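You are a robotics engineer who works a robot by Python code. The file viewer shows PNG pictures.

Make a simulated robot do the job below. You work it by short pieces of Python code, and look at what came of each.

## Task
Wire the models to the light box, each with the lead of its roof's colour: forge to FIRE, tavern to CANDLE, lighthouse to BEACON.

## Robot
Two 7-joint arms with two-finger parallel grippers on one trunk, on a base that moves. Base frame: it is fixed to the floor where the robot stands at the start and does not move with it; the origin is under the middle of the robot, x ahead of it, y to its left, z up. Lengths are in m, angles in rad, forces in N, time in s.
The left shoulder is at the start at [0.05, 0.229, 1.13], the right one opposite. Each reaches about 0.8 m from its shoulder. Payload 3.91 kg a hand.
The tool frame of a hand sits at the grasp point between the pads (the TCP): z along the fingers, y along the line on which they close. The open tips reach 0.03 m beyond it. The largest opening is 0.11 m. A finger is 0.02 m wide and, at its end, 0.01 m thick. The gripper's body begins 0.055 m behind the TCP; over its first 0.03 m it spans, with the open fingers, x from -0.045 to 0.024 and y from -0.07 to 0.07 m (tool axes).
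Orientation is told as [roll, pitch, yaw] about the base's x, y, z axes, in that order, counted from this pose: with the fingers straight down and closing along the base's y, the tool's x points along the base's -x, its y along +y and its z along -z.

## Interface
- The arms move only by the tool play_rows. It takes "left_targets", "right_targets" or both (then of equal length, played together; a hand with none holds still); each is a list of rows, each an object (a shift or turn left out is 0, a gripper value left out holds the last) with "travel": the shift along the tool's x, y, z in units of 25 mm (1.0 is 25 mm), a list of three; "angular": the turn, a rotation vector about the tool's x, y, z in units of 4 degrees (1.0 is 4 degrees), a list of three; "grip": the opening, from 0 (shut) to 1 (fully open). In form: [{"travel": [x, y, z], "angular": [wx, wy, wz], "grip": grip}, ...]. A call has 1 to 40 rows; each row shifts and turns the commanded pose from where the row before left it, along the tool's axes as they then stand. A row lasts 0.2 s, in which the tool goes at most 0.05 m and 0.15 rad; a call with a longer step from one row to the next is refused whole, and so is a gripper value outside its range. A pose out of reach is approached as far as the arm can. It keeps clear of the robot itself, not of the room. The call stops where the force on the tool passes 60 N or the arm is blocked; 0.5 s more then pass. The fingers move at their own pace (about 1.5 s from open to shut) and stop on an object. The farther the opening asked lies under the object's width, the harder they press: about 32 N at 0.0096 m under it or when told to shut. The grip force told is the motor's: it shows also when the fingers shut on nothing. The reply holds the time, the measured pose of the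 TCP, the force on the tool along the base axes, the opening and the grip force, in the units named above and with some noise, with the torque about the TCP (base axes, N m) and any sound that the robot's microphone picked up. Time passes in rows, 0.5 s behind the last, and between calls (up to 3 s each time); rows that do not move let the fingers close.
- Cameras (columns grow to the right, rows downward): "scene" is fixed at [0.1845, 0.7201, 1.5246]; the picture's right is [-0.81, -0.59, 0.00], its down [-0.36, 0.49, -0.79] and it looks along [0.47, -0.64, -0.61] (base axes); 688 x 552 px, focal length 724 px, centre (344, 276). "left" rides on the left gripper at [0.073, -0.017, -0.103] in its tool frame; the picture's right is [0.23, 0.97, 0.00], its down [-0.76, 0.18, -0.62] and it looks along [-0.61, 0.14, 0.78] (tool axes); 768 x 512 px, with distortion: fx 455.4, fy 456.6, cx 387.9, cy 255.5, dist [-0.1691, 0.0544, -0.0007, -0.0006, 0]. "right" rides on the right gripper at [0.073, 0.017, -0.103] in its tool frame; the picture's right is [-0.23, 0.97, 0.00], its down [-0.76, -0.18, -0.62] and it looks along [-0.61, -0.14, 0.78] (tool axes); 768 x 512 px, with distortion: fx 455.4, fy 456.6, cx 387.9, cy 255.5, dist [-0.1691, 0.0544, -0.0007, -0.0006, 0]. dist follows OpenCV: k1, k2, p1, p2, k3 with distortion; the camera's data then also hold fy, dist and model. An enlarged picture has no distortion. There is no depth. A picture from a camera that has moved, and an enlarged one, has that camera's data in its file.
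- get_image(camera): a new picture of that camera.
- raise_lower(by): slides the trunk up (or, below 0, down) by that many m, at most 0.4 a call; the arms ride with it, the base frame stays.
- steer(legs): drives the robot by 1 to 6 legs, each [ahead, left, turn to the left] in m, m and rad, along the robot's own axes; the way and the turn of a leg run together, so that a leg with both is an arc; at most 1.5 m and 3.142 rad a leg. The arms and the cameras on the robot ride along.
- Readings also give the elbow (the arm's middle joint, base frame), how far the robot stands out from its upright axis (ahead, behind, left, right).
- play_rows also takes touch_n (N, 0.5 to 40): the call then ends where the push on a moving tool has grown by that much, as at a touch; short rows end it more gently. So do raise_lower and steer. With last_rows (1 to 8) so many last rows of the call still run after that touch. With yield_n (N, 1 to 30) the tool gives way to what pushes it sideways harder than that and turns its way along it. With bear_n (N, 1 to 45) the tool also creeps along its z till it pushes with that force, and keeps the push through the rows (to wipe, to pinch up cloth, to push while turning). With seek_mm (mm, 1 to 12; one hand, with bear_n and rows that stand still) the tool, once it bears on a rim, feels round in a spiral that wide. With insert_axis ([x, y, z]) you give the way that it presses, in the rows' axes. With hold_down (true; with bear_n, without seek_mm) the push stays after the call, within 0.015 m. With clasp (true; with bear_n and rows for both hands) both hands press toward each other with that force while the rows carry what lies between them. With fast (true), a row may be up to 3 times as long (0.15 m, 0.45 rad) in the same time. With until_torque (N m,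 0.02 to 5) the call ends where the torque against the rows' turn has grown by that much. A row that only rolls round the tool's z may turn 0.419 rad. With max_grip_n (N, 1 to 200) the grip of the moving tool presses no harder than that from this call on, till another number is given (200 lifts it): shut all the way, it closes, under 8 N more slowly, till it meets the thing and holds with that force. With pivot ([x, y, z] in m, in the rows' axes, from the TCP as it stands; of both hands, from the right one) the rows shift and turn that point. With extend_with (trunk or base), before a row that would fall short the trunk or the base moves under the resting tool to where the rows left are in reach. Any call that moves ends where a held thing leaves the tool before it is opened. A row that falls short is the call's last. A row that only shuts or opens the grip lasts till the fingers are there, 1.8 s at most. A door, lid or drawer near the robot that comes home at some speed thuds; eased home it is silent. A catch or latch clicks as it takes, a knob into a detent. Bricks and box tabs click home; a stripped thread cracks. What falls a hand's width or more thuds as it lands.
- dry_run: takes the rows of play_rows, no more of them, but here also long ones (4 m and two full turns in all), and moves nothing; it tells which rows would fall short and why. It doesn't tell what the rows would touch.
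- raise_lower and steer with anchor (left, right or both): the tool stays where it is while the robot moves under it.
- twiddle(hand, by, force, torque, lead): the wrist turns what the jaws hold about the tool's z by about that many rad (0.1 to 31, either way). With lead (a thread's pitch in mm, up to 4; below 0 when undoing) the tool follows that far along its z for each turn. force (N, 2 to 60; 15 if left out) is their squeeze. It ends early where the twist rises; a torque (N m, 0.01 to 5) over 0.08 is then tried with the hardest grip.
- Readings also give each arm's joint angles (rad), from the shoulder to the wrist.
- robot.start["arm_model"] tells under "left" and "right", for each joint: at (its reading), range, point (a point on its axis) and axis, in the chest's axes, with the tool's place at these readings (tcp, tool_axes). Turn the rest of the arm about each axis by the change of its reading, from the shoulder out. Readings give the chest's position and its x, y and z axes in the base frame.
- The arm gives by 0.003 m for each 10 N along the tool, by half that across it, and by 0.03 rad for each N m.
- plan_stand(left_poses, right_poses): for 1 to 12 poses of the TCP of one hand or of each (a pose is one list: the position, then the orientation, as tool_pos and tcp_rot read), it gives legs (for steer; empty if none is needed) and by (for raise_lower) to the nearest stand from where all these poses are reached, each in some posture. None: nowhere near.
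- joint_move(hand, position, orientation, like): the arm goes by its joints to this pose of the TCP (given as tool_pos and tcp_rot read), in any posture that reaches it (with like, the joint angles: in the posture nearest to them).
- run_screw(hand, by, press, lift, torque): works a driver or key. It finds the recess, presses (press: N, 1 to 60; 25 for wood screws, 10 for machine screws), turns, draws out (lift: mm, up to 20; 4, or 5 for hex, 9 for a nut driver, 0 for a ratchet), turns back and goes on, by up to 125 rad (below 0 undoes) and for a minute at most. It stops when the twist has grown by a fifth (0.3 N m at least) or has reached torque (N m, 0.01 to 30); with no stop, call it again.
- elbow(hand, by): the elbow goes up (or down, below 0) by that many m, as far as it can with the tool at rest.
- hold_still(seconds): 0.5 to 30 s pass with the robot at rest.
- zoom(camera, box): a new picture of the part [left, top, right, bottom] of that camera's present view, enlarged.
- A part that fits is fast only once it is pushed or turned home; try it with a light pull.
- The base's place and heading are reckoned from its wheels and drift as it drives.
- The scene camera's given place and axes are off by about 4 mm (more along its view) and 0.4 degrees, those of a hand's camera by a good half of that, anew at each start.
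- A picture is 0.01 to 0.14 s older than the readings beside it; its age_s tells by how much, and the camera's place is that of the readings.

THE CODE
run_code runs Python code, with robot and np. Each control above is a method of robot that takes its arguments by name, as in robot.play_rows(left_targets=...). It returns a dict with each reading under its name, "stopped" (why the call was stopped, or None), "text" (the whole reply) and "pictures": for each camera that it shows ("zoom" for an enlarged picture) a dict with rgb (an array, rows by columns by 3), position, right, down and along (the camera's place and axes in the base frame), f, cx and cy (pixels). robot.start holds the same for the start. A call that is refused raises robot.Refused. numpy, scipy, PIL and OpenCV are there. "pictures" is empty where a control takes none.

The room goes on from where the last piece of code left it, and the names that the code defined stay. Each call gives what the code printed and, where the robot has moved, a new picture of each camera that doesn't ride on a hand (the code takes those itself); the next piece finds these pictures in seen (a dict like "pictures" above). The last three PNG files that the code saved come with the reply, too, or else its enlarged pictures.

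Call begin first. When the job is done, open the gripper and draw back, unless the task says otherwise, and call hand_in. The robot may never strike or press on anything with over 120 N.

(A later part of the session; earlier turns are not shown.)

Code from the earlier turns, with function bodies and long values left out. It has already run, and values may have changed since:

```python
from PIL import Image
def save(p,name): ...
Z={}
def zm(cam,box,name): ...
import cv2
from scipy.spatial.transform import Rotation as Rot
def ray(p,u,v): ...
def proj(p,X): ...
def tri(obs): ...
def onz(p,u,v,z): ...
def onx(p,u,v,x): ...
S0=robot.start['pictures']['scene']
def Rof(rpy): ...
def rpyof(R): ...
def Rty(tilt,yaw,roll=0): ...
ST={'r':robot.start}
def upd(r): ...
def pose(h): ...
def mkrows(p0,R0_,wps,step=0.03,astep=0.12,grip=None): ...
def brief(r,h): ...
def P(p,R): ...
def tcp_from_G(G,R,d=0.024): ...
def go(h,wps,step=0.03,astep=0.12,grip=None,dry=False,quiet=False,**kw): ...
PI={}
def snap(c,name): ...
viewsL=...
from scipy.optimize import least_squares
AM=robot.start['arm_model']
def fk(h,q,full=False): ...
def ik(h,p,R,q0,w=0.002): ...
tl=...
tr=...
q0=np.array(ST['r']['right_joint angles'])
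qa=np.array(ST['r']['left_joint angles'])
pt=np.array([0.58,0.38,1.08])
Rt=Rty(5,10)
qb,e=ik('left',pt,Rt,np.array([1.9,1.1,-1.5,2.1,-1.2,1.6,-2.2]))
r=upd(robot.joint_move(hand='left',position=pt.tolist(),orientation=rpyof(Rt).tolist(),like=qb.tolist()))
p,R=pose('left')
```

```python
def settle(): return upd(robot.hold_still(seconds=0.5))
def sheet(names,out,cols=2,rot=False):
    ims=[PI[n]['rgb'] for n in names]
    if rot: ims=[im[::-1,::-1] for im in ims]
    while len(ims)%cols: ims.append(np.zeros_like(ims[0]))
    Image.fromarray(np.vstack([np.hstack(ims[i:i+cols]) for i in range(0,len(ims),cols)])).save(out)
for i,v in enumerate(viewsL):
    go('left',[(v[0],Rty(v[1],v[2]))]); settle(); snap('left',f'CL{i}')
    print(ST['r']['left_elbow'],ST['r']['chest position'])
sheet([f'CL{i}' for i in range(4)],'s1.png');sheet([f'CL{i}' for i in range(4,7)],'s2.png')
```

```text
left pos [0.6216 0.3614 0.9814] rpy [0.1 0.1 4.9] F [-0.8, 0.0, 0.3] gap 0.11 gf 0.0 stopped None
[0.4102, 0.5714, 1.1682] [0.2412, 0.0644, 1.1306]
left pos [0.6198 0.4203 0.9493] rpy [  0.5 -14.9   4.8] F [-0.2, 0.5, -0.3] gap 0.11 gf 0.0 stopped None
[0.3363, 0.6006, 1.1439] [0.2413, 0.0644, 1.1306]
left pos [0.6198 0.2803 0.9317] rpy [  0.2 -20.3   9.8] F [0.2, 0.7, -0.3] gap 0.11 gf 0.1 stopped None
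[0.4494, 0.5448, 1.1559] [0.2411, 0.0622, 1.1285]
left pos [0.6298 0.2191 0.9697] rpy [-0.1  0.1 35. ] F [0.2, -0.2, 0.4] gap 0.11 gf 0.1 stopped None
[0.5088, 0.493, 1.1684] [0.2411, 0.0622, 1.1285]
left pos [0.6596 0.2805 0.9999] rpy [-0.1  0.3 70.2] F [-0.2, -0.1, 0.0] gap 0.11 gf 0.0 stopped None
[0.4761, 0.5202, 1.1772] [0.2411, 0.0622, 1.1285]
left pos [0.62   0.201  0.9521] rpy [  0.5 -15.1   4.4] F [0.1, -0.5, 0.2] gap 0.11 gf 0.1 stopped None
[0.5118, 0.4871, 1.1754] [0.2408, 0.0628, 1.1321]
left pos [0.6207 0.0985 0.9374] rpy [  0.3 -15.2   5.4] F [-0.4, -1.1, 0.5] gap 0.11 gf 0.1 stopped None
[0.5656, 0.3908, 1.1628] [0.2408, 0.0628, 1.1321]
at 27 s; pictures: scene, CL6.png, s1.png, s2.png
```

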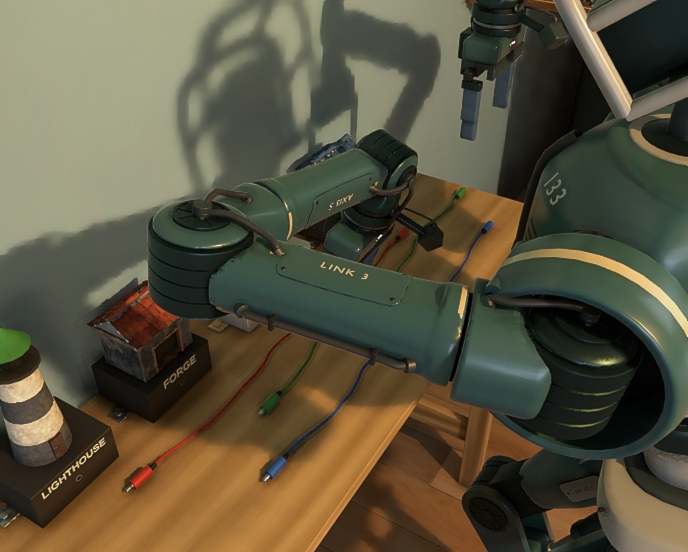

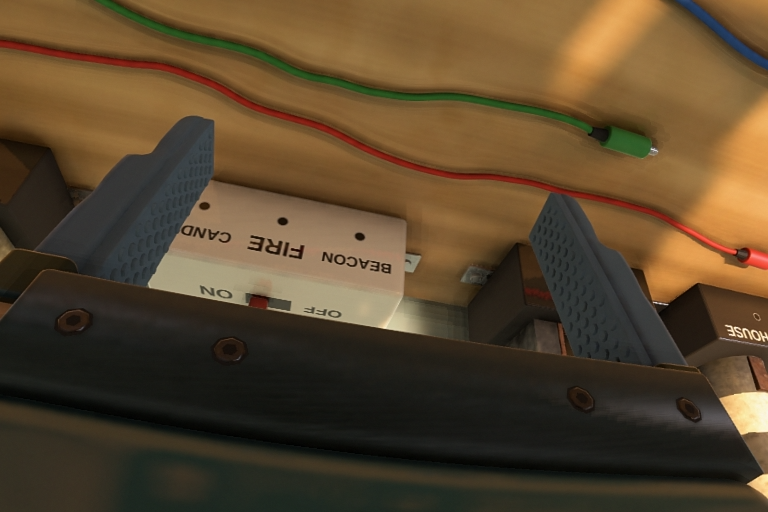

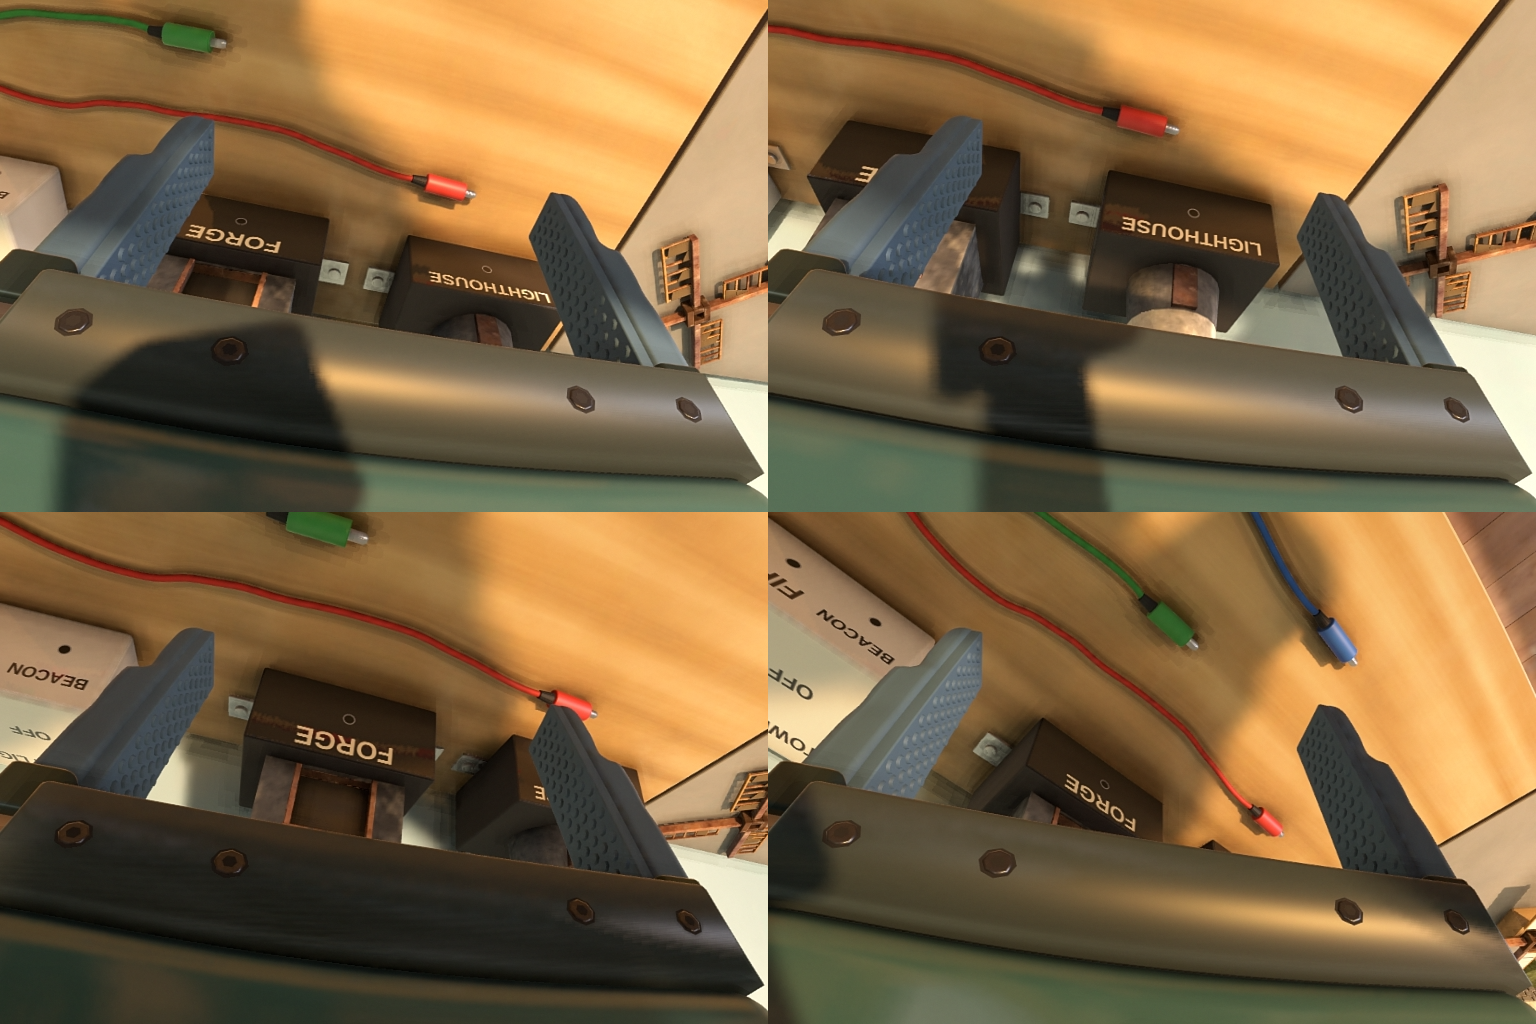

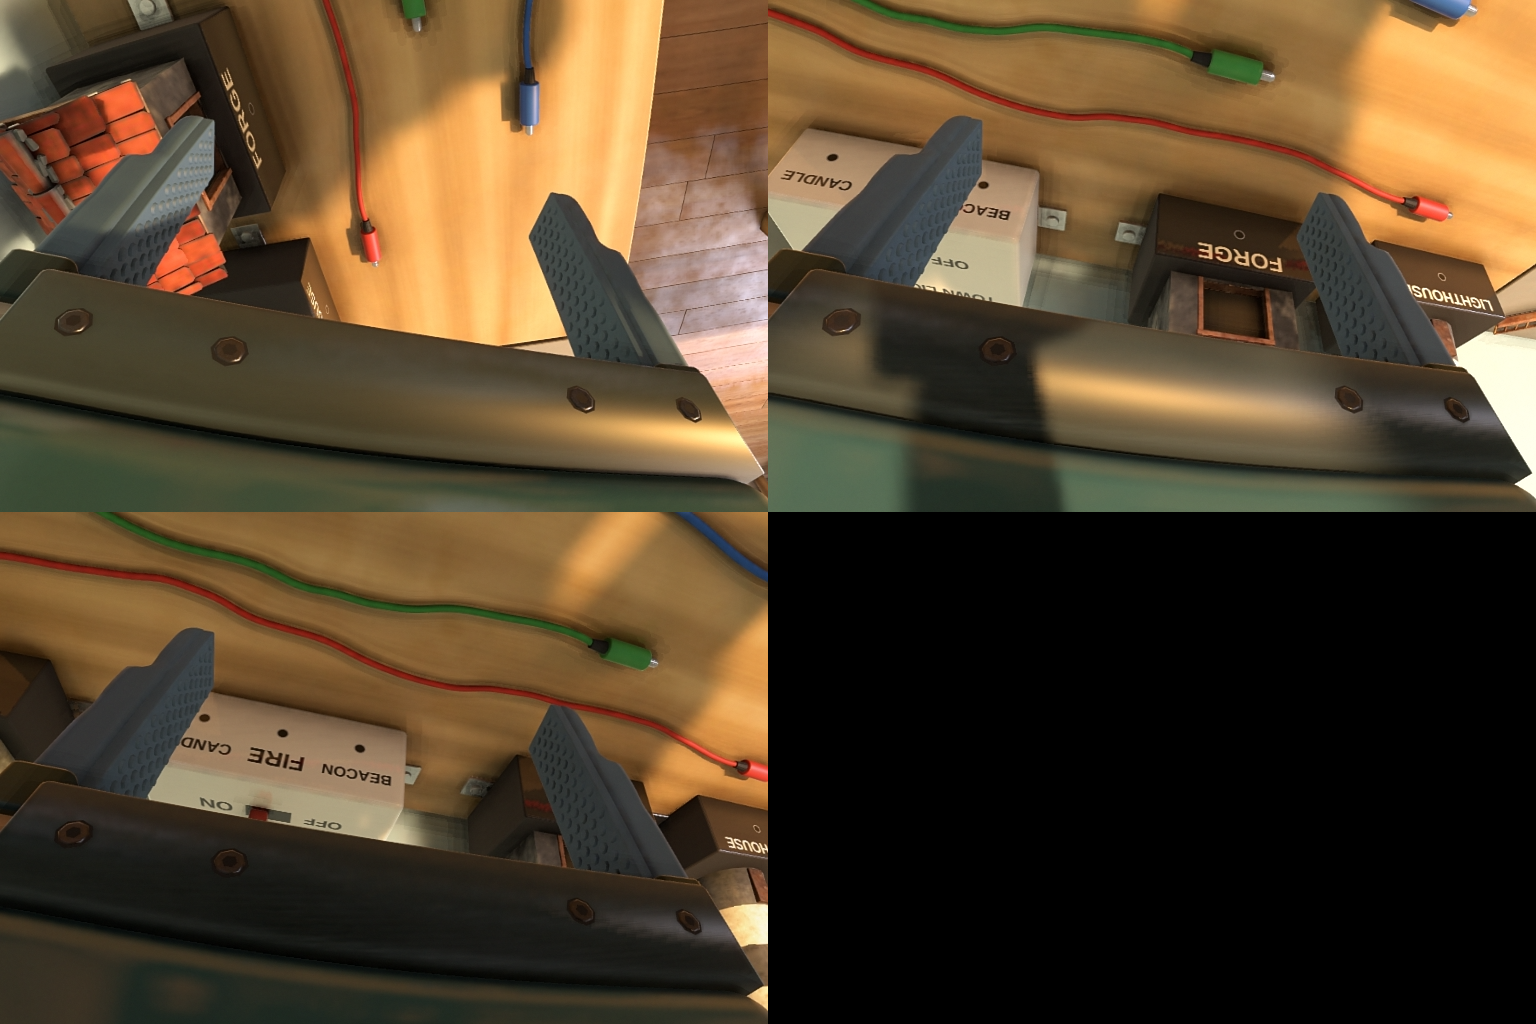

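```python
go('left',[((0.58,0.38,1.02),Rty(10,10))])
viewsR=[((0.66,-0.17,0.99),0,5),((0.66,-0.17,0.94),18,5),((0.66,-0.05,0.95),12,0),((0.65,0.07,0.93),18,5),((0.66,0.06,0.97),0,-25),((0.69,-0.05,1.0),0,-65),((0.66,-0.2,0.96),10,-75),((0.64,-0.27,0.97),0,5)]
p,R=pose('right')
t=robot.dry_run(right_targets=mkrows(p,R,[(v[0],Rty(v[1],v[2])) for v in viewsR],0.1,0.4))['text'];print(t)
if 'every row' in t:
    for i,v in enumerate(viewsR):
        go('right',[(v[0],Rty(v[1],v[2]))]); settle(); snap('right',f'CR{i}')
        print(ST['r']['right_elbow'],ST['r']['chest position'])
    sheet([f'CR{i}' for i in range(4)],'s1.png');sheet([f'CR{i}' for i in range(4,8)],'s2.png')
```

```text
left pos [0.5825 0.3829 1.0198] rpy [ -0.4 -10.    9.7] F [0.1, 0.4, 0.3] gap 0.11 gf 0.0 stopped None
every row is in reach
right pos [ 0.6603 -0.1714  0.9909] rpy [0.1 0.1 5. ] F [0.0, 0.6, -0.4] gap 0.1101 gf 0.0 stopped None
[0.4845, -0.4155, 1.1757] [0.2417, 0.0635, 1.1349]
right pos [ 0.6603 -0.1691  0.9396] rpy [ -0.1 -18.3   4.9] F [-0.1, -0.1, -0.2] gap 0.1101 gf 0.0 stopped None
[0.4543, -0.4363, 1.1511] [0.2416, 0.0635, 1.1349]
right pos [ 0.6625 -0.0504  0.9496] rpy [ -0.5 -11.9   0.3] F [-0.1, 0.1, 0.3] gap 0.1101 gf 0.0 stopped None
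[0.5579, -0.3414, 1.168] [0.2416, 0.0637, 1.1292]
right pos [0.6488 0.0735 0.9308] rpy [  0.5 -17.9   4.6] F [0.0, 0.3, 0.4] gap 0.1101 gf 0.2 stopped None
[0.608, -0.2309, 1.1626] [0.2416, 0.0637, 1.1292]
right pos [0.6595 0.057  0.9696] rpy [ -0.2  -0.2 -24.8] F [-0.2, 0.1, 0.3] gap 0.1101 gf 0.1 stopped None
[0.608, -0.2375, 1.1696] [0.2411, 0.063, 1.1278]
right pos [ 0.6889 -0.048   1.0012] rpy [  0.3   0.3 -65.2] F [1.2, 0.4, -0.2] gap 0.1101 gf 0.1 stopped None
[0.5689, -0.3256, 1.182] [0.2411, 0.063, 1.1281]
right pos [ 0.6621 -0.2     0.9603] rpy [ -0.1 -10.1 -74.8] F [0.3, 0.3, -0.1] gap 0.1101 gf 0.0 stopped None
[0.4838, -0.4165, 1.1566] [0.2411, 0.063, 1.1275]
right pos [ 0.6382 -0.2709  0.9696] rpy [ 0.1 -0.1  4.9] F [-0.6, 0.0, 0.6] gap 0.1101 gf 0.0 stopped None
[0.4033, -0.4561, 1.1418] [0.24, 0.0635, 1.1309]
at 46 s; pictures: scene, CR7.png, s1.png, s2.png
```

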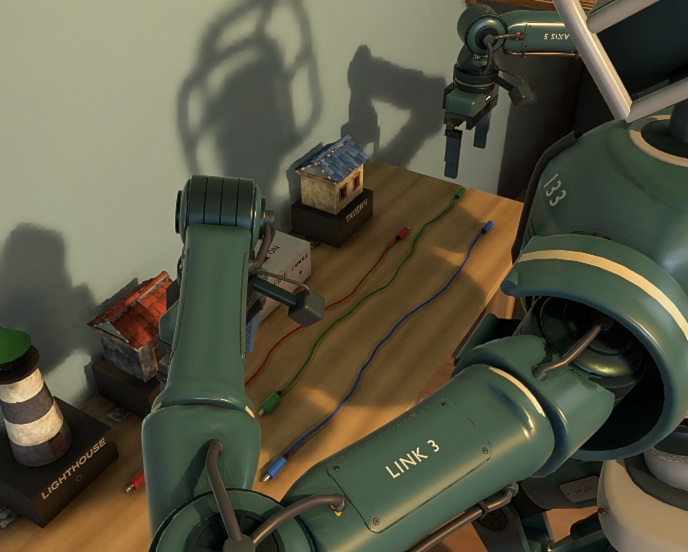

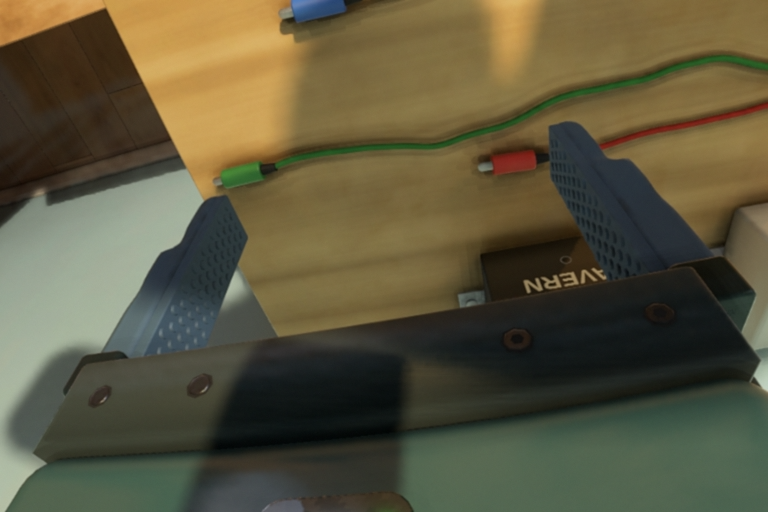

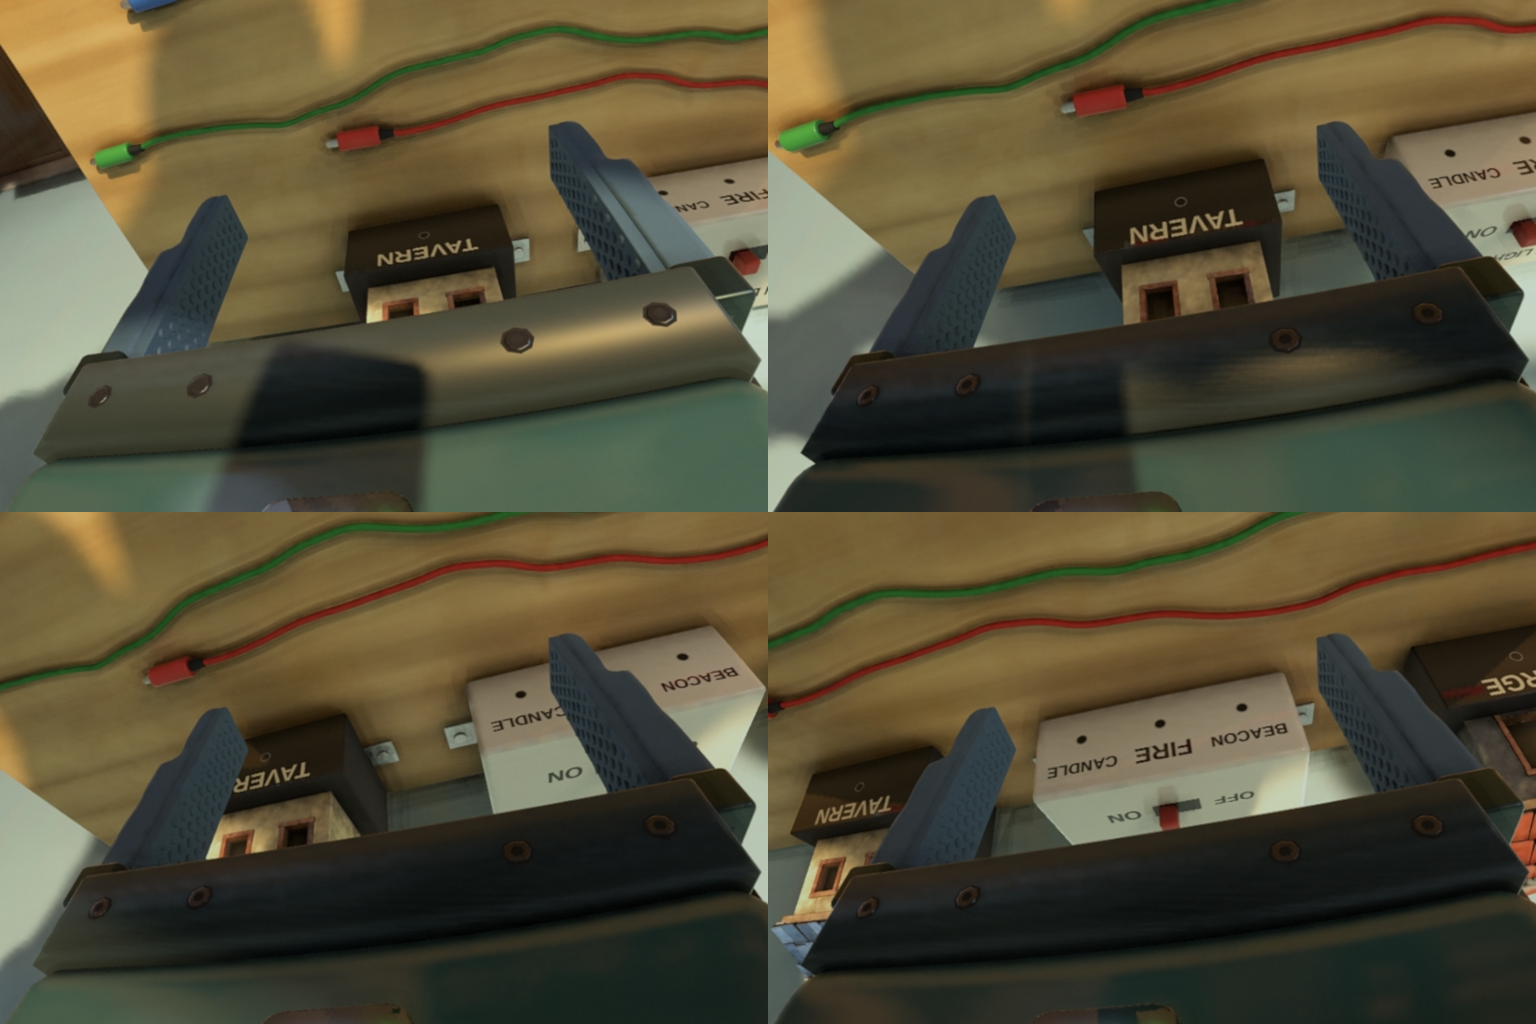

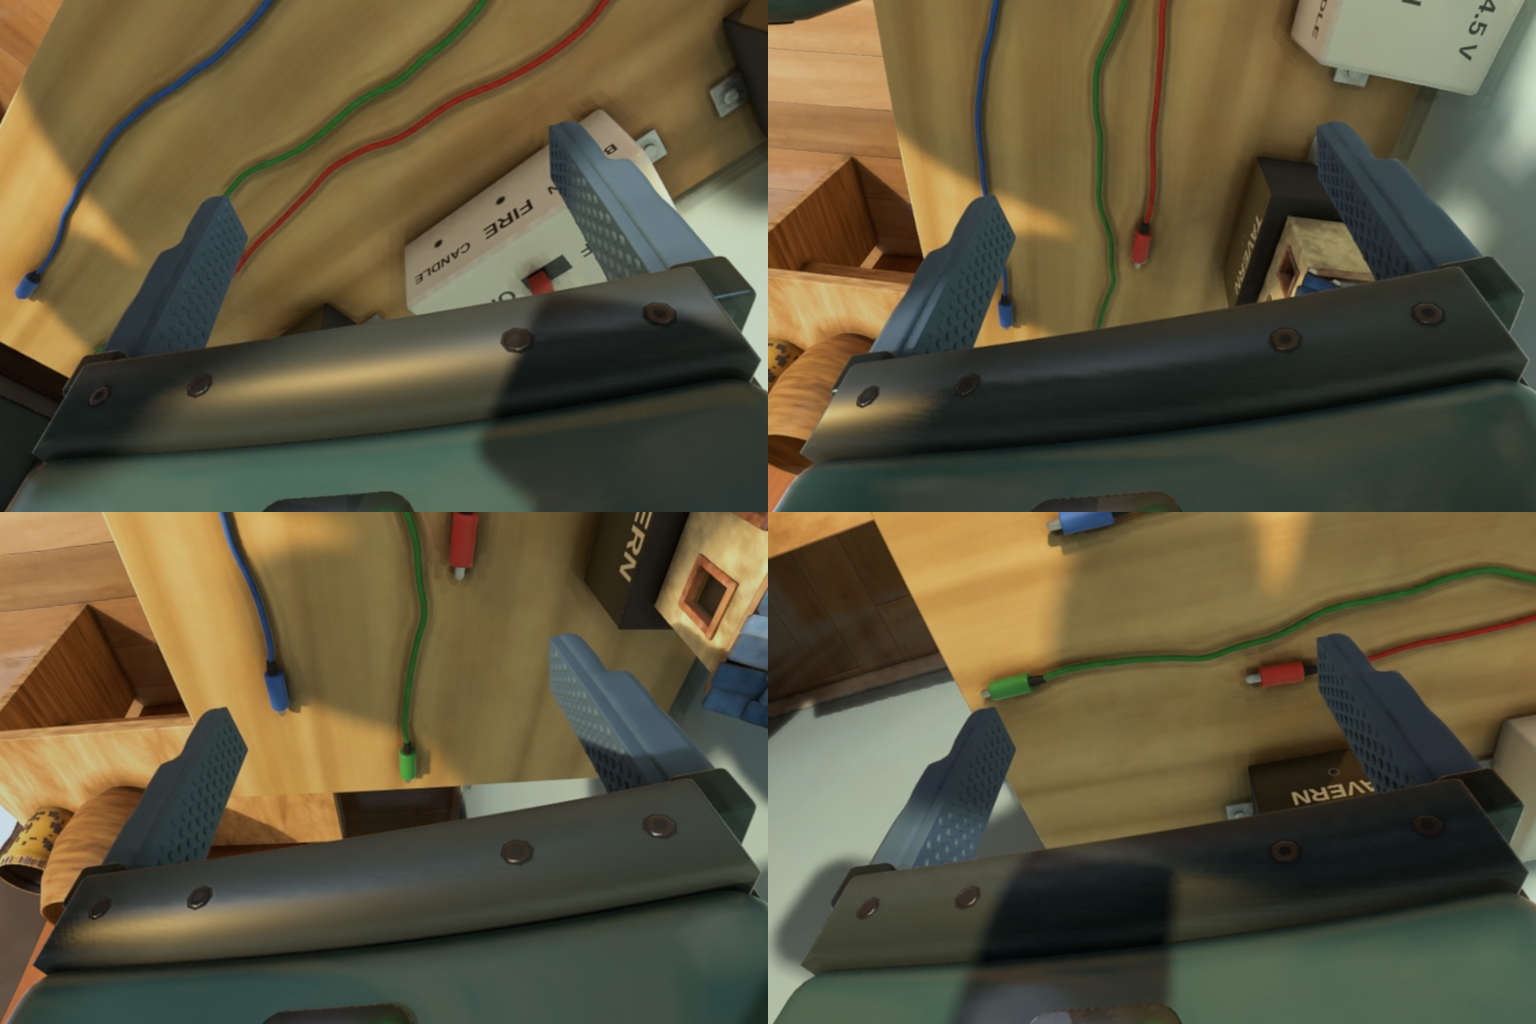

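```python
from scipy import ndimage as ndi
OB={'CL0':dict(FO=(241,221),LH=(487,269),gL=(188,38),rL=(447,187)),
'CL1':dict(LH=(425,213),rL=(374,120)),
'CL2':dict(FO=(349,207),BE=(64,137)),
'CL3':dict(FO=(337,272),BE=(107,110),FI=(26,51),gL=(403,112),bL=(569,129),rL=(499,311)),
'CL4':dict(FO=(251,108),bL=(529,103),rL=(372,246)),
'CL5':dict(FO=(471,234),LH=(673,276),BE=(215,185),CA=(64,157),gL=(467,67),rL=(661,209)),
'CL6':dict(CA=(204,206),FI=(282,221),BE=(359,236),LH=(757,317),gL=(628,142)),
'L3':dict(FO=(262,225),LH=(432,258),FI=(43,184),bL=(328,52),gL=(227,106),rL=(401,202)),
'CR0':dict(TA=(424,235),FI=(729,181),rR=(359,139),gR=(112,156)),
'CR1':dict(TA=(412,201),CA=(682,153),FI=(757,140),rR=(332,101),gR=(34,135)),
'CR2':dict(TA=(265,245),CA=(520,182),BE=(682,145),rR=(169,160)),
'CR3':dict(CA=(313,227),FI=(392,211),BE=(474,195),TA=(91,275),FO=(748,144)),
'CR4':dict(CA=(438,243),FI=(500,200),bR=(27,286)),
'CR5':dict(rR=(372,248),bR=(238,313)),
'CR6':dict(bR=(277,180),gR=(408,254)),
'CR7':dict(TA=(566,260),rR=(514,162),gR=(241,175)),
'R3':dict(CA=(380,201),FI=(428,192),BE=(478,183),FO=(644,154),gL=(601,49),rR=(180,173),gR=(40,184),bR=(49,93))}
def colmask(im,c):
    hsv=cv2.cvtColor(im,cv2.COLOR_RGB2HSV).astype(int);H,S,V=hsv[...,0],hsv[...,1],hsv[...,2]
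    if c=='r': return ((H<8)|(H>170))&(S>110)&(V>60)
    if c=='g': return (H>36)&(H<80)&(S>90)&(V>45)
    if c=='b': return (H>98)&(H<130)&(S>60)&(V>50)
def refine(im,k,uv,rad=8):
    u,v=uv
    if k[0] in 'rgb':
        m=colmask(im,k[0]); m=ndi.binary_fill_holes(ndi.binary_closing(m,iterations=1)); m=ndi.binary_opening(m,iterations=2)
        lab,n=ndi.label(m); l=lab[int(v),int(u)]
        if l==0: return np.array(uv,float)
        ys,xs=np.nonzero(lab==l); return np.array([xs.mean(),ys.mean()])
    g=im.astype(float).mean(2); c=np.array(uv,float)
    for it in range(3):
        yy,xx=np.mgrid[:g.shape[0],:g.shape[1]]; d=np.hypot(xx-c[0],yy-c[1]); m=d<=rad
        bg=np.median(g[(d>rad-1)&(d<rad+1.5)])
        w=(bg-g) if k in('BE','FI','CA') else (g-bg)
        w=np.clip(w-0.25*w[m].max(),0,None)*m
        if k not in ('BE','FI','CA'):
            ys,xs=np.nonzero(w>0)
            if len(xs)>6:
                A=np.c_[(xs-c[0])**2,(xs-c[0])*(ys-c[1]),(ys-c[1])**2,xs-c[0],ys-c[1]]; ww=np.sqrt(w[ys,xs])
                s=np.linalg.lstsq(A*ww[:,None],ww,rcond=None)[0]
                c=c+np.linalg.solve([[2*s[0],s[1]],[s[1],2*s[2]]],-s[3:])
        else: c=np.array([(w*xx).sum(),(w*yy).sum()])/w.sum()
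    return c
OBS=[]
for n,d in OB.items():
    for k,uv in d.items():
        c=refine(PI[n]['rgb'],k,uv)
        if np.linalg.norm(c-uv)>2.5: print('moved',n,k,uv,c); c=np.array(uv,float)
        OBS.append((n,k,c))
keys=sorted({k for _,k,_ in OBS})
X0={k:tri([(PI[n],*c) for n,kk,c in OBS if kk==k]) for k in keys}
for k in keys: print(k,X0[k][0],(X0[k][1]*1000).round(1))
```

```text
moved CL4 bL (529, 103) [526.5567 104.1954]
moved L3 bL (328, 52) [325.5018  52.9399]
BE [0.7595 0.1172 0.8266] [1.  2.5 1.  1.3 1.  1.7 2.1]
CA [0.7675 0.015  0.8254] [2.8 2.2 1.2 0.6 1.8 2.2 2.1]
FI [0.7645 0.0657 0.825 ] [3.  1.1 2.3 1.8 0.4 2.1 2.7 2.3]
FO [0.7472 0.294  0.8263] [1.1 0.8 1.9 1.9 0.6 0.7 1.2 0.5]
LH [0.7335 0.4734 0.8261] [1.1 0.4 0.3 1.1 0. ]
TA [ 0.7837 -0.1614  0.8224] [1.3 0.7 0.6 1.3 1.1]
bL [0.5679 0.3194 0.8079] [0.8 0.6 1.3]
bR [ 0.5971 -0.3022  0.8067] [2.6 2.1 1.8 1.6]
gL [0.6389 0.2419 0.8096] [0.8 2.  1.  2.1 0.9 2.1]
gR [ 0.6909 -0.375   0.8078] [0.2 1.8 2.2 1.3 1.7]
rL [0.6889 0.4237 0.8083] [1.  1.  1.6 2.  1.2 1. ]
rR [ 0.708  -0.1973  0.8068] [0.9 0.9 2.2 2.9 1.4 1.8]
at 46 s; pictures: none, as the robot has not moved
```

```python
def camfix(p,c6):
    # c6: camera-frame offset (right,down,along) and rotation vector in the camera frame
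    q=dict(p); Rc=np.c_[p['right'],p['down'],p['along']]
    U,_,Vt=np.linalg.svd(Rc); Rc=U@Vt
    q['position']=p['position']+Rc@c6[:3]; Rn=Rc@Rot.from_rotvec(c6[3:]).as_matrix()
    q['right'],q['down'],q['along']=Rn.T; return q
names=list(OB)
def hand_of(n): return 'left' if 'L' in n else 'right'
def res(x):
    cm={'left':x[:6],'right':x[6:12]}; X=x[12:12+3*len(keys)].reshape(-1,3); V=x[12+3*len(keys):].reshape(-1,6)
    cams={n:camfix(PI[n],cm[hand_of(n)]+V[i]) for i,n in enumerate(names)}
    r=[(proj(cams[n],X[keys.index(k)])-c)/(1.2 if k[0] in 'rgb' else 0.4) for n,k,c in OBS]
    sg=np.r_[[0.002]*3,[0.004]*3]
    return np.r_[np.concatenate(r),x[:6]/sg,x[6:12]/sg,(V/np.r_[[0.0003]*3,[0.001]*3]).ravel()]
x0=np.r_[np.zeros(12),np.concatenate([X0[k][0] for k in keys]),np.zeros(6*len(names))]
s=least_squares(res,x0,x_scale=0.001,loss='soft_l1',f_scale=2)
CM={'left':s.x[:6],'right':s.x[6:12]};print(CM)
cov=np.linalg.inv(s.jac.T@s.jac);sd=np.sqrt(np.diag(cov));print(sd[:12])
XX={k:s.x[12+3*i:15+3*i] for i,k in enumerate(keys)}
for i,k in enumerate(keys): print(k,XX[k],sd[12+3*i:15+3*i])
rr=res(s.x);print(np.sqrt(np.mean(rr[:2*len(OBS)]**2)),np.sqrt(np.mean(rr[2*len(OBS)+12:]**2)))
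```

```text
{'left': array([ 0.0027, -0.0007,  0.0025, -0.0006,  0.0012,  0.0004]), 'right': array([-0.0003,  0.0007, -0.0036,  0.0043, -0.0006,  0.0021])}
[0.0007 0.001  0.0008 0.0023 0.0019 0.0014 0.0007 0.0011 0.0008 0.0024 0.0016 0.0013]
BE [0.7601 0.1197 0.824 ] [0.0005 0.0005 0.001 ]
CA [0.7675 0.016  0.8241] [0.0005 0.0005 0.001 ]
FI [0.7635 0.0677 0.8243] [0.0005 0.0005 0.001 ]
FO [0.7456 0.2967 0.8254] [0.0005 0.0005 0.001 ]
LH [0.7336 0.4764 0.8246] [0.0008 0.0007 0.0013]
TA [ 0.7808 -0.1614  0.8237] [0.0006 0.0006 0.0011]
bL [0.5664 0.3214 0.8076] [0.0007 0.0009 0.002 ]
bR [ 0.5946 -0.3036  0.8053] [0.0008 0.0022 0.0026]
gL [0.6384 0.245  0.8077] [0.0006 0.0006 0.0013]
gR [ 0.6896 -0.3779  0.8052] [0.0009 0.0015 0.0021]
rL [0.6874 0.4261 0.8074] [0.0008 0.0008 0.0015]
rR [ 0.7061 -0.1974  0.8066] [0.0008 0.0007 0.0015]
0.3834935036716001 0.5834148482273178
at 46 s; pictures: none, as the robot has not moved
```

```python
def cam(n):
    p=PI[n]; return camfix(p,CM[p.get('hand',hand_of(n))])
def projN(p,X):
    d=X-p['position']; z=d@p['along']; x=d@p['right']/z; y=d@p['down']/z
    if p.get('dist') is not None and len(p['dist']):
        k1,k2,p1,p2,k3=p['dist']; r2=x*x+y*y; s=1+k1*r2+k2*r2*r2
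        x,y=x*s+2*p1*x*y+p2*(r2+2*x*x), y*s+p1*(r2+2*y*y)+2*p2*x*y
        x=np.where((r2>2.2)|(z<0),1e3,x)
    return p['cx']+p['f']*x,p['cy']+p.get('fy',p['f'])*y
def rect(p,C,eu,ev,half=(0.04,0.04),res=0.0002,grid=0.01):
    a=np.arange(-half[0],half[0],res);b=np.arange(-half[1],half[1],res)
    A,B=np.meshgrid(a,b); X=np.array(C)+A[...,None]*np.array(eu)+B[...,None]*np.array(ev)
    u,v=projN(p,X); im=cv2.remap(p['rgb'],u.astype('f4'),v.astype('f4'),cv2.INTER_CUBIC)
    if grid:
        ov=im.copy()
        for g in np.arange(-np.floor(half[0]/grid)*grid,half[0],grid): i=int(round((g+half[0])/res)); cv2.line(ov,(i,0),(i,len(b)),(255,255,0) if abs(g)<1e-6 else (255,255,255),1)
        for g in np.arange(-np.floor(half[1]/grid)*grid,half[1],grid): i=int(round((g+half[1])/res)); cv2.line(ov,(0,i),(len(a),i),(255,255,0) if abs(g)<1e-6 else (255,255,255),1)
        im=cv2.addWeighted(im,0.65,ov,0.35,0)
    return im
def top(p,C,**k): return rect(p,C,(0,-1,0),(-1,0,0),**k)   # up = +x, left = +y
ims=[top(cam(n),XX[k]) for n,k in [('CL1','rL'),('CL5','gL'),('L3','bL'),('CR1','rR'),('CR7','gR'),('CR6','bR')]]
Image.fromarray(np.vstack([np.hstack(ims[:3]),np.hstack(ims[3:])])).save('s1.png')
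ims=[top(cam(n),(0.70,y,0.80),half=(0.2,0.2),res=0.0006,grid=0.05) for n,y in [('L3',0.38),('R3',-0.02)]]
Image.fromarray(np.hstack(ims)).save('s2.png')
```

```text
at 46 s; pictures: s1.png, s2.png
```

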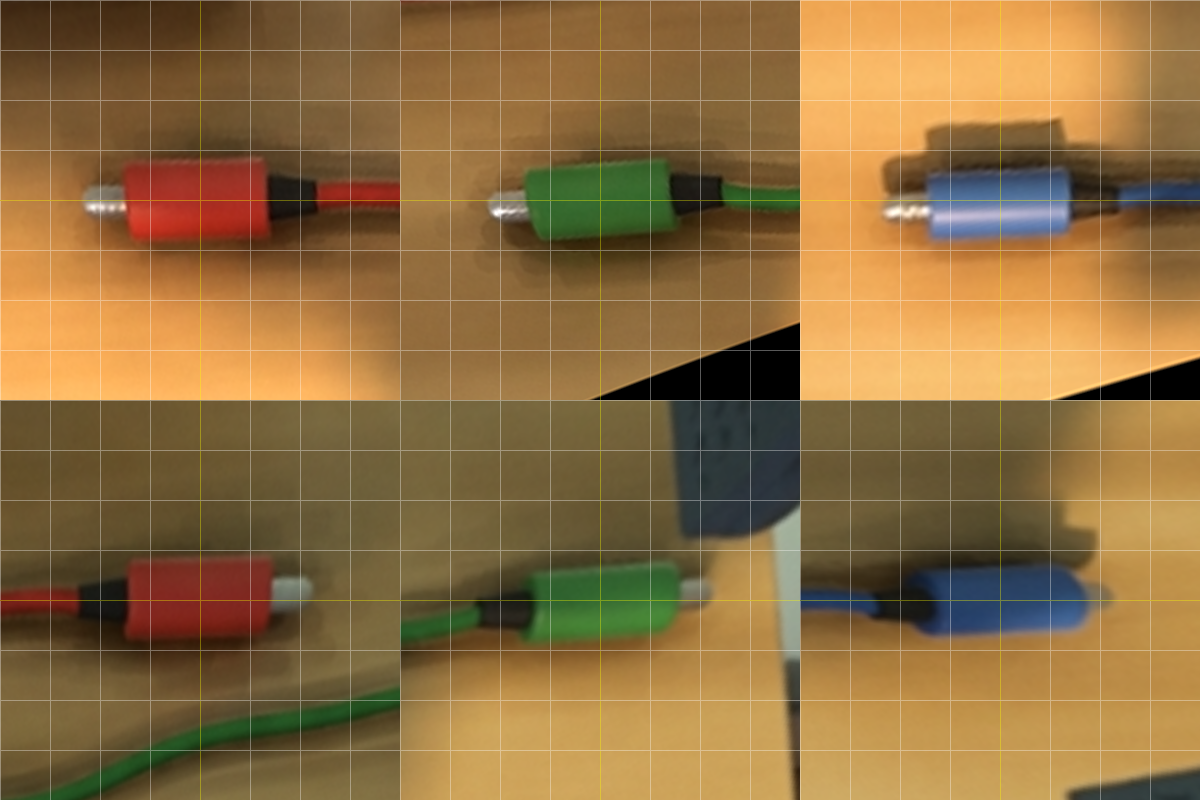

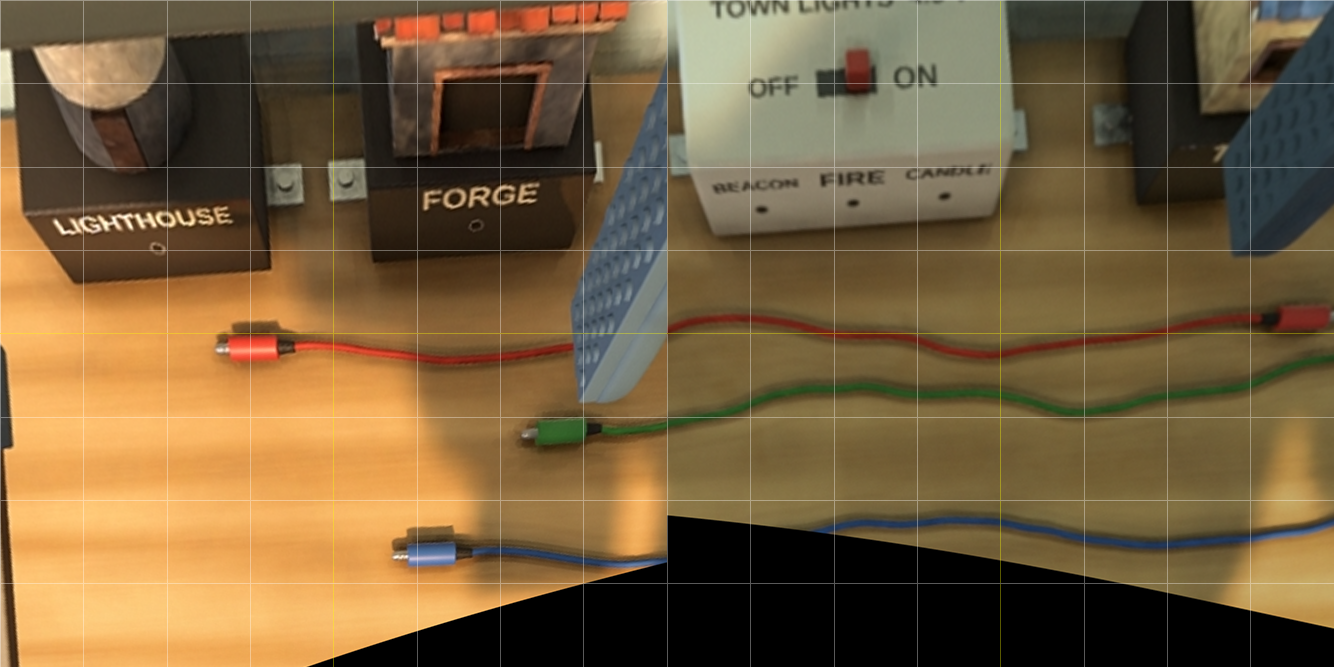

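```python
def zuv(z,u,v):  # zoom pixel -> scene pixel
    return np.array([(u-z['cx'])/z['f']*S0['f']+S0['cx'],(v-z['cy'])/z['f']*S0['f']+S0['cy']])
zb=dict(position=S0['position'],right=S0['right'],down=S0['down'],along=S0['along'],f=2853.9,cx=675.2,cy=299.7)
so={'BE':zuv(zb,350.5,427),'FI':zuv(zb,429.5,354),'CA':zuv(zb,503.5,286),'FO':zuv(Z['z1'],502,172),'LH':zuv(Z['z1'],217,436),'TA':zuv(Z['z3'],209.5,313.5),
'rL':zuv(Z['z2'],107,337),'gL':zuv(Z['z2'],552,80),'bL':zuv(Z['z2'],570,303),'rR':zuv(Z['z3'],353,355),'gR':zuv(Z['z3'],534,230),'bR':zuv(Z['z3'],618,335)}
f=lambda c:np.r_[np.concatenate([(proj(camfix(S0,c),XX[k])-so[k])*(0.5 if k[0] in 'rgb' else 1) for k in so]),c/np.r_[[0.03]*3,[0.03]*3]]
ss=least_squares(f,np.zeros(6),x_scale=0.001);CM['scene']=ss.x;print(ss.x,np.abs(ss.fun).max())
SC=camfix(S0,CM['scene'])
print('forge eave +y',tri([(SC,139,347),(cam('CL4'),227,276)]))
print('forge eave -y',tri([(SC,195,302),(cam('CL4'),135,80),(cam('L3'),178,291)]))
print('forge plinth top',onx(SC,*zuv(Z['z1'],405,207),0.741))
print('box top',onx(SC,*zuv(zb,288,392),0.758))
print('tavern eave',onx(SC,*zuv(Z['z3'],150,200),0.783),onx(SC,*zuv(Z['z3'],150,200),0.79))
print('LH gallery',onx(SC,38,350,0.75),onx(SC,38,350,0.77))
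# face yaws from the bottom edges
for n,a,b in [('CL1',(341,170),(503,205)),('CL2',(265,156),(436,201)),('CR3',(272,207),(517,160)),('CR1',(326,191),(496,158))]:
    A=onz(cam(n),*a,0.8);B=onz(cam(n),*b,0.8);d=B-A;print(n,A,B,np.degrees(np.arctan2(-d[0],d[1])))
```

```text
[-0.     -0.0044 -0.0061 -0.0102  0.0092 -0.0001] 0.3978333200138877
forge eave +y (array([0.7482, 0.3479, 0.9272]), array([0.0005, 0.0005]))
forge eave -y (array([0.7559, 0.247 , 0.9258]), array([0.0003, 0.0028, 0.003 ]))
forge plinth top [0.741  0.3571 0.8565]
box top [0.758  0.1526 0.8652]
tavern eave [ 0.783  -0.1073  0.923 ] [ 0.79   -0.117   0.9159]
LH gallery [0.75  0.464 1.012] [0.77   0.4549 0.9937]
CL1 [0.739  0.4182 0.8   ] [0.7305 0.5363 0.8   ] 4.118200783294783
CL2 [0.7525 0.238  0.8   ] [0.7435 0.3559 0.8   ] 4.382604657608321
CR3 [ 0.769  -0.0145  0.8   ] [0.76   0.1534 0.8   ] 3.062968664326134
CR1 [ 0.785  -0.2193  0.8   ] [ 0.7769 -0.1011  0.8   ] 3.932112472301235
at 46 s; pictures: none, as the robot has not moved
```

```python
def totool(p,X): return p['tool'][1].T@(np.array(X)-p['tool'][0])
def on_tool_y(p,u,v,y):
    o,d=ray(p,u,v); o=totool(p,o); d=p['tool'][1].T@d; return o+d*(y-o[1])/d[1]
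p=cam('CL6')
for uv,y in [((214,120),-.055),((213,180),-.055),((148,287),-.055),((80,272),-.055),((553,193),.055),((529,237),.055),((575,355),.055)]: print(uv,on_tool_y(p,*uv,y))
p=cam('CR3')
for uv,y in [((549,126),.055),((552,180),.055),((226,196),-.055),((247,237),-.055)]: print(uv,on_tool_y(p,*uv,y))
def fine(h,p,R,n=3,tol=0.0004,**kw):
    for i in range(n):
        pp,RR=pose(h)
        if np.linalg.norm(pp-p)<tol and Rot.from_matrix(RR.T@R).magnitude()<0.005: break
        r=go(h,[(p,R)],quiet=True,**kw)
        if r['stopped']: break
    brief(ST['r'],h)
def grip(h,g,**kw):
    r=upd(robot.play_rows(**{h+'_targets':[{'grip':g}]},**kw)); return r
go('right',[((0.60,-0.20,1.0),Rty(10,-10))])
R=Rty(25,94)
go('left',[((0.60,0.44,0.93),R)],grip=0.2)
go('left',[((0.60,0.45,0.85),R)],grip=0.2)
fine('left',np.array((0.60,0.45,0.85)),R)
print(ST['r']['left_joint angles'],ST['r']['left_elbow'])
snap('left','Lt')
```

```text
(214, 120) [ 0.0124 -0.055   0.0307]
(213, 180) [-0.009  -0.055   0.0305]
(148, 287) [-0.0081 -0.055  -0.0228]
(80, 272) [ 0.0171 -0.055  -0.0458]
(553, 193) [0.0138 0.055  0.0267]
(529, 237) [-0.0054  0.055   0.0278]
(575, 355) [-0.0053  0.055  -0.0251]
(549, 126) [0.0104 0.055  0.0311]
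(552, 180) [-0.0091  0.055   0.0297]
(226, 196) [ 0.0128 -0.055   0.0255]
(247, 237) [-0.0052 -0.055   0.0257]
right pos [ 0.6005 -0.1994  0.9997] rpy [-0.4 -9.9 -9.8] F [0.2, 0.3, -0.4] gap 0.1101 gf 0.1 stopped None
left pos [0.6001 0.4395 0.9289] rpy [  0.4 -25.   93.9] F [-0.1, 0.8, 0.3] gap 0.0217 gf 0.0 stopped None
left pos [0.5999 0.4494 0.8502] rpy [ -0.1 -25.3  94. ] F [-0.3, 0.1, -0.8] gap 0.0217 gf 0.2 stopped None
left pos [0.6003 0.4501 0.8492] rpy [  0.3 -25.   93.9] F [1.0, 0.5, 0.5] gap 0.0217 gf 0.0 stopped None
[1.487, 1.094, -1.852, 2.007, -2.012, 1.627, -0.606] [0.4066, 0.5733, 1.1138]
at 53 s; pictures: scene, Lt.png
```

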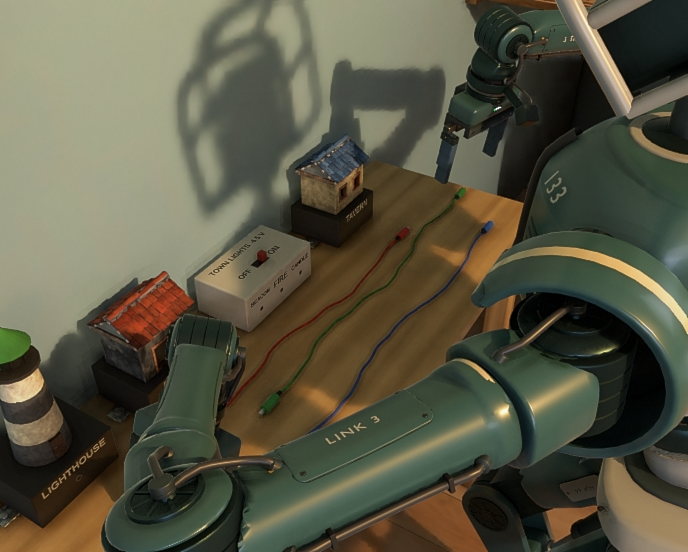

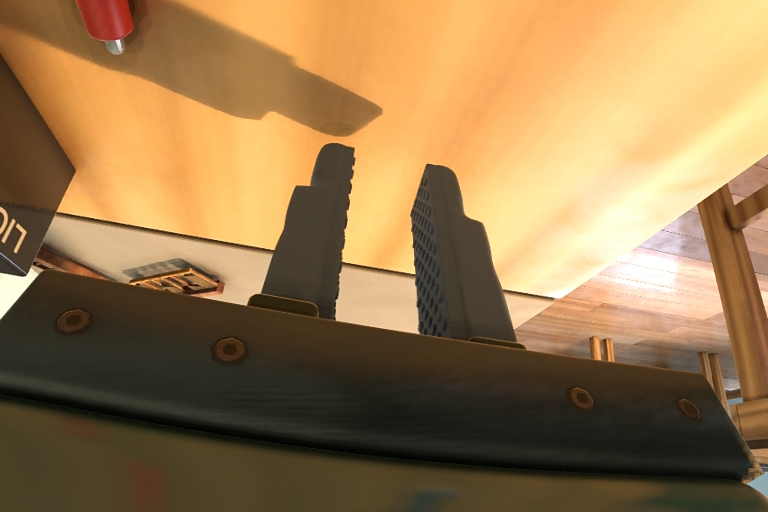

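```python
go('left',[((0.60,0.45,0.838),R)],step=0.005)
r=go('left',[((0.60,0.45,0.826),R)],step=0.0006,touch_n=2.0)
r=settle();brief(r,'left')
```

```text
left pos [0.6002 0.4511 0.8391] rpy [ -0.5 -24.9  94.1] F [0.5, -0.4, 0.2] gap 0.0217 gf 0.0 stopped None
left pos [0.5994 0.4495 0.8308] rpy [ -0.3 -24.9  94. ] F [0.4, 0.3, -1.3] gap 0.0217 gf 0.0 stopped stopped in row 15 (left hand): the force on the tool changed by as much as was asked; the commanded pose now lies on the row's line, as far along as the tool got
clock: 57.4
left_tool_pos: [0.5994, 0.4495, 0.8308]
left_tcp_rot: [-0.006, -0.435, 1.641]
left_wrist_force: [0.4, 0.3, -1.3]
left_ft_torque: [-0.02, 0.0, -0.02]
left_finger_gap: 0.0217
left_grasp_force: 0.0
left_joint angles: [1.447, 1.086, -1.866, 1.995, -2.053, 1.587, -0.583]
left_elbow: [0.4085, 0.5714, 1.1074]
right_tool_pos: [0.5994, -0.2014, 1.0013]
right_tcp_rot: [-0.006, -0.169, -0.171]
right_wrist_force: [-0.4, -0.1, -0.3]
right_ft_torque: [-0.02, 0.04, -0.01]
right_finger_gap: 0.1101
right_grasp_force: 0.1
right_joint angles: [1.812, 1.358, -1.607, 2.368, -1.555, 1.627, -1.881]
right_elbow: [0.4177, -0.4546, 1.1548]
left joints allow a turn about the tool's z of: [2.443, -3.665]
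trunk travel left (down, up): [-0.354, 0.149]
robot x, y, heading: [0.2424, 0.0677, 0.083]
stands out: [0.445, 0.295, 0.561, 0.589]
chest position: [0.2411, 0.0628, 1.1339]
chest axes: [[0.9966, 0.0829, 0.0], [-0.0829, 0.9966, 0.0], [0.0, 0.0, 1.0]]
stopped in row 15 (left hand): the force on the tool changed by as much as was asked; the commanded pose now lies on the row's line, as far along as the tool got
left pos [0.5994 0.4495 0.8308] rpy [ -0.3 -24.8  94. ] F [0.2, -0.1, 0.3] gap 0.0217 gf 0.0 stopped None
at 58 s; pictures: scene
```

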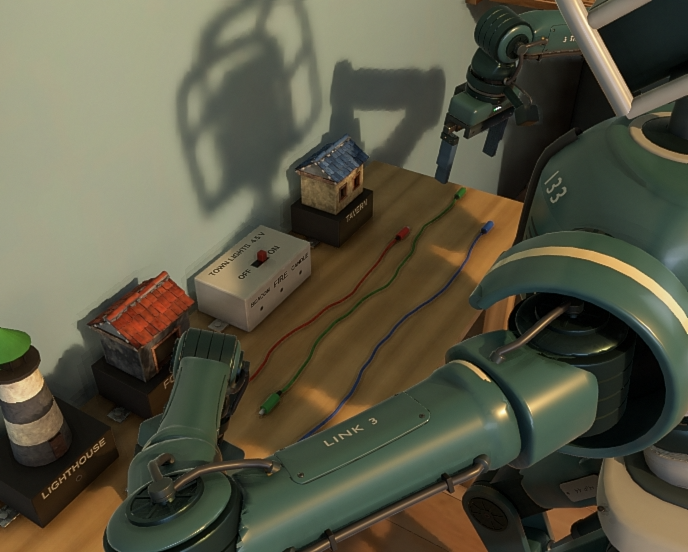

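```python
def nudge(h,d,n=2,still=3,**kw):
    p,R=pose(h); t=(R.T@np.array(d)/0.025/n).tolist()
    return upd(robot.play_rows(**{h+'_targets':[{'travel':t}]*n+[{'travel':[0,0,0]}]*still},**kw))
for i in range(2):
    r=nudge('left',(0,0,-0.0008));brief(r,'left')
r=nudge('left',(0,0,0.02),still=0);brief(r,'left')
def U(yaw): return np.array([np.cos(np.radians(yaw)),np.sin(np.radians(yaw)),0])
def pick_pose(C,yaw,ztcp,tilt=25,back=0.003):
    # tip front corner lies (0.03 sin + 0.01 cos) ahead of the TCP; put it 'back'+3 mm behind the plug's shoulder
    t=np.radians(tilt); ahead=0.03*np.sin(t)+0.01*np.cos(t)
    p=np.array(C)+U(yaw)*(0.014-0.003-back-ahead); p[2]=ztcp
    return p,Rty(tilt,yaw)
p,R=pick_pose(XX['gL'],95.5,0.86)
go('left',[((0.60,0.45,0.90),pose('left')[1]),(p+[0,0,0.04],R),(p,R)],grip=0.27)
fine('left',p,R);settle()
q=snap('left','Lp')
Image.fromarray(top(cam('Lp'),XX['gL'],res=0.0001)).save('s1.png')
```

```text
left pos [0.5994 0.4495 0.8308] rpy [ -0.3 -24.9  94.2] F [-1.1, -0.2, 2.8] gap 0.0217 gf 0.1 stopped None
left pos [0.5995 0.4495 0.8308] rpy [ -0.3 -25.   94.1] F [-0.5, -0.1, 4.6] gap 0.0218 gf 0.9 stopped None
left pos [0.5997 0.449  0.8502] rpy [ -0.5 -24.9  94.1] F [-0.1, -0.5, -0.1] gap 0.0216 gf 0.0 stopped None
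left pos [0.641  0.2317 0.8595] rpy [  0.5 -25.   95.3] F [-0.1, -0.9, -0.6] gap 0.03 gf 0.1 stopped None
left pos [0.6395 0.231  0.8616] rpy [ -0.1 -25.2  96.1] F [-1.0, 0.3, 0.7] gap 0.03 gf 0.1 stopped None
at 66 s; pictures: scene, Lp.png, s1.png
```

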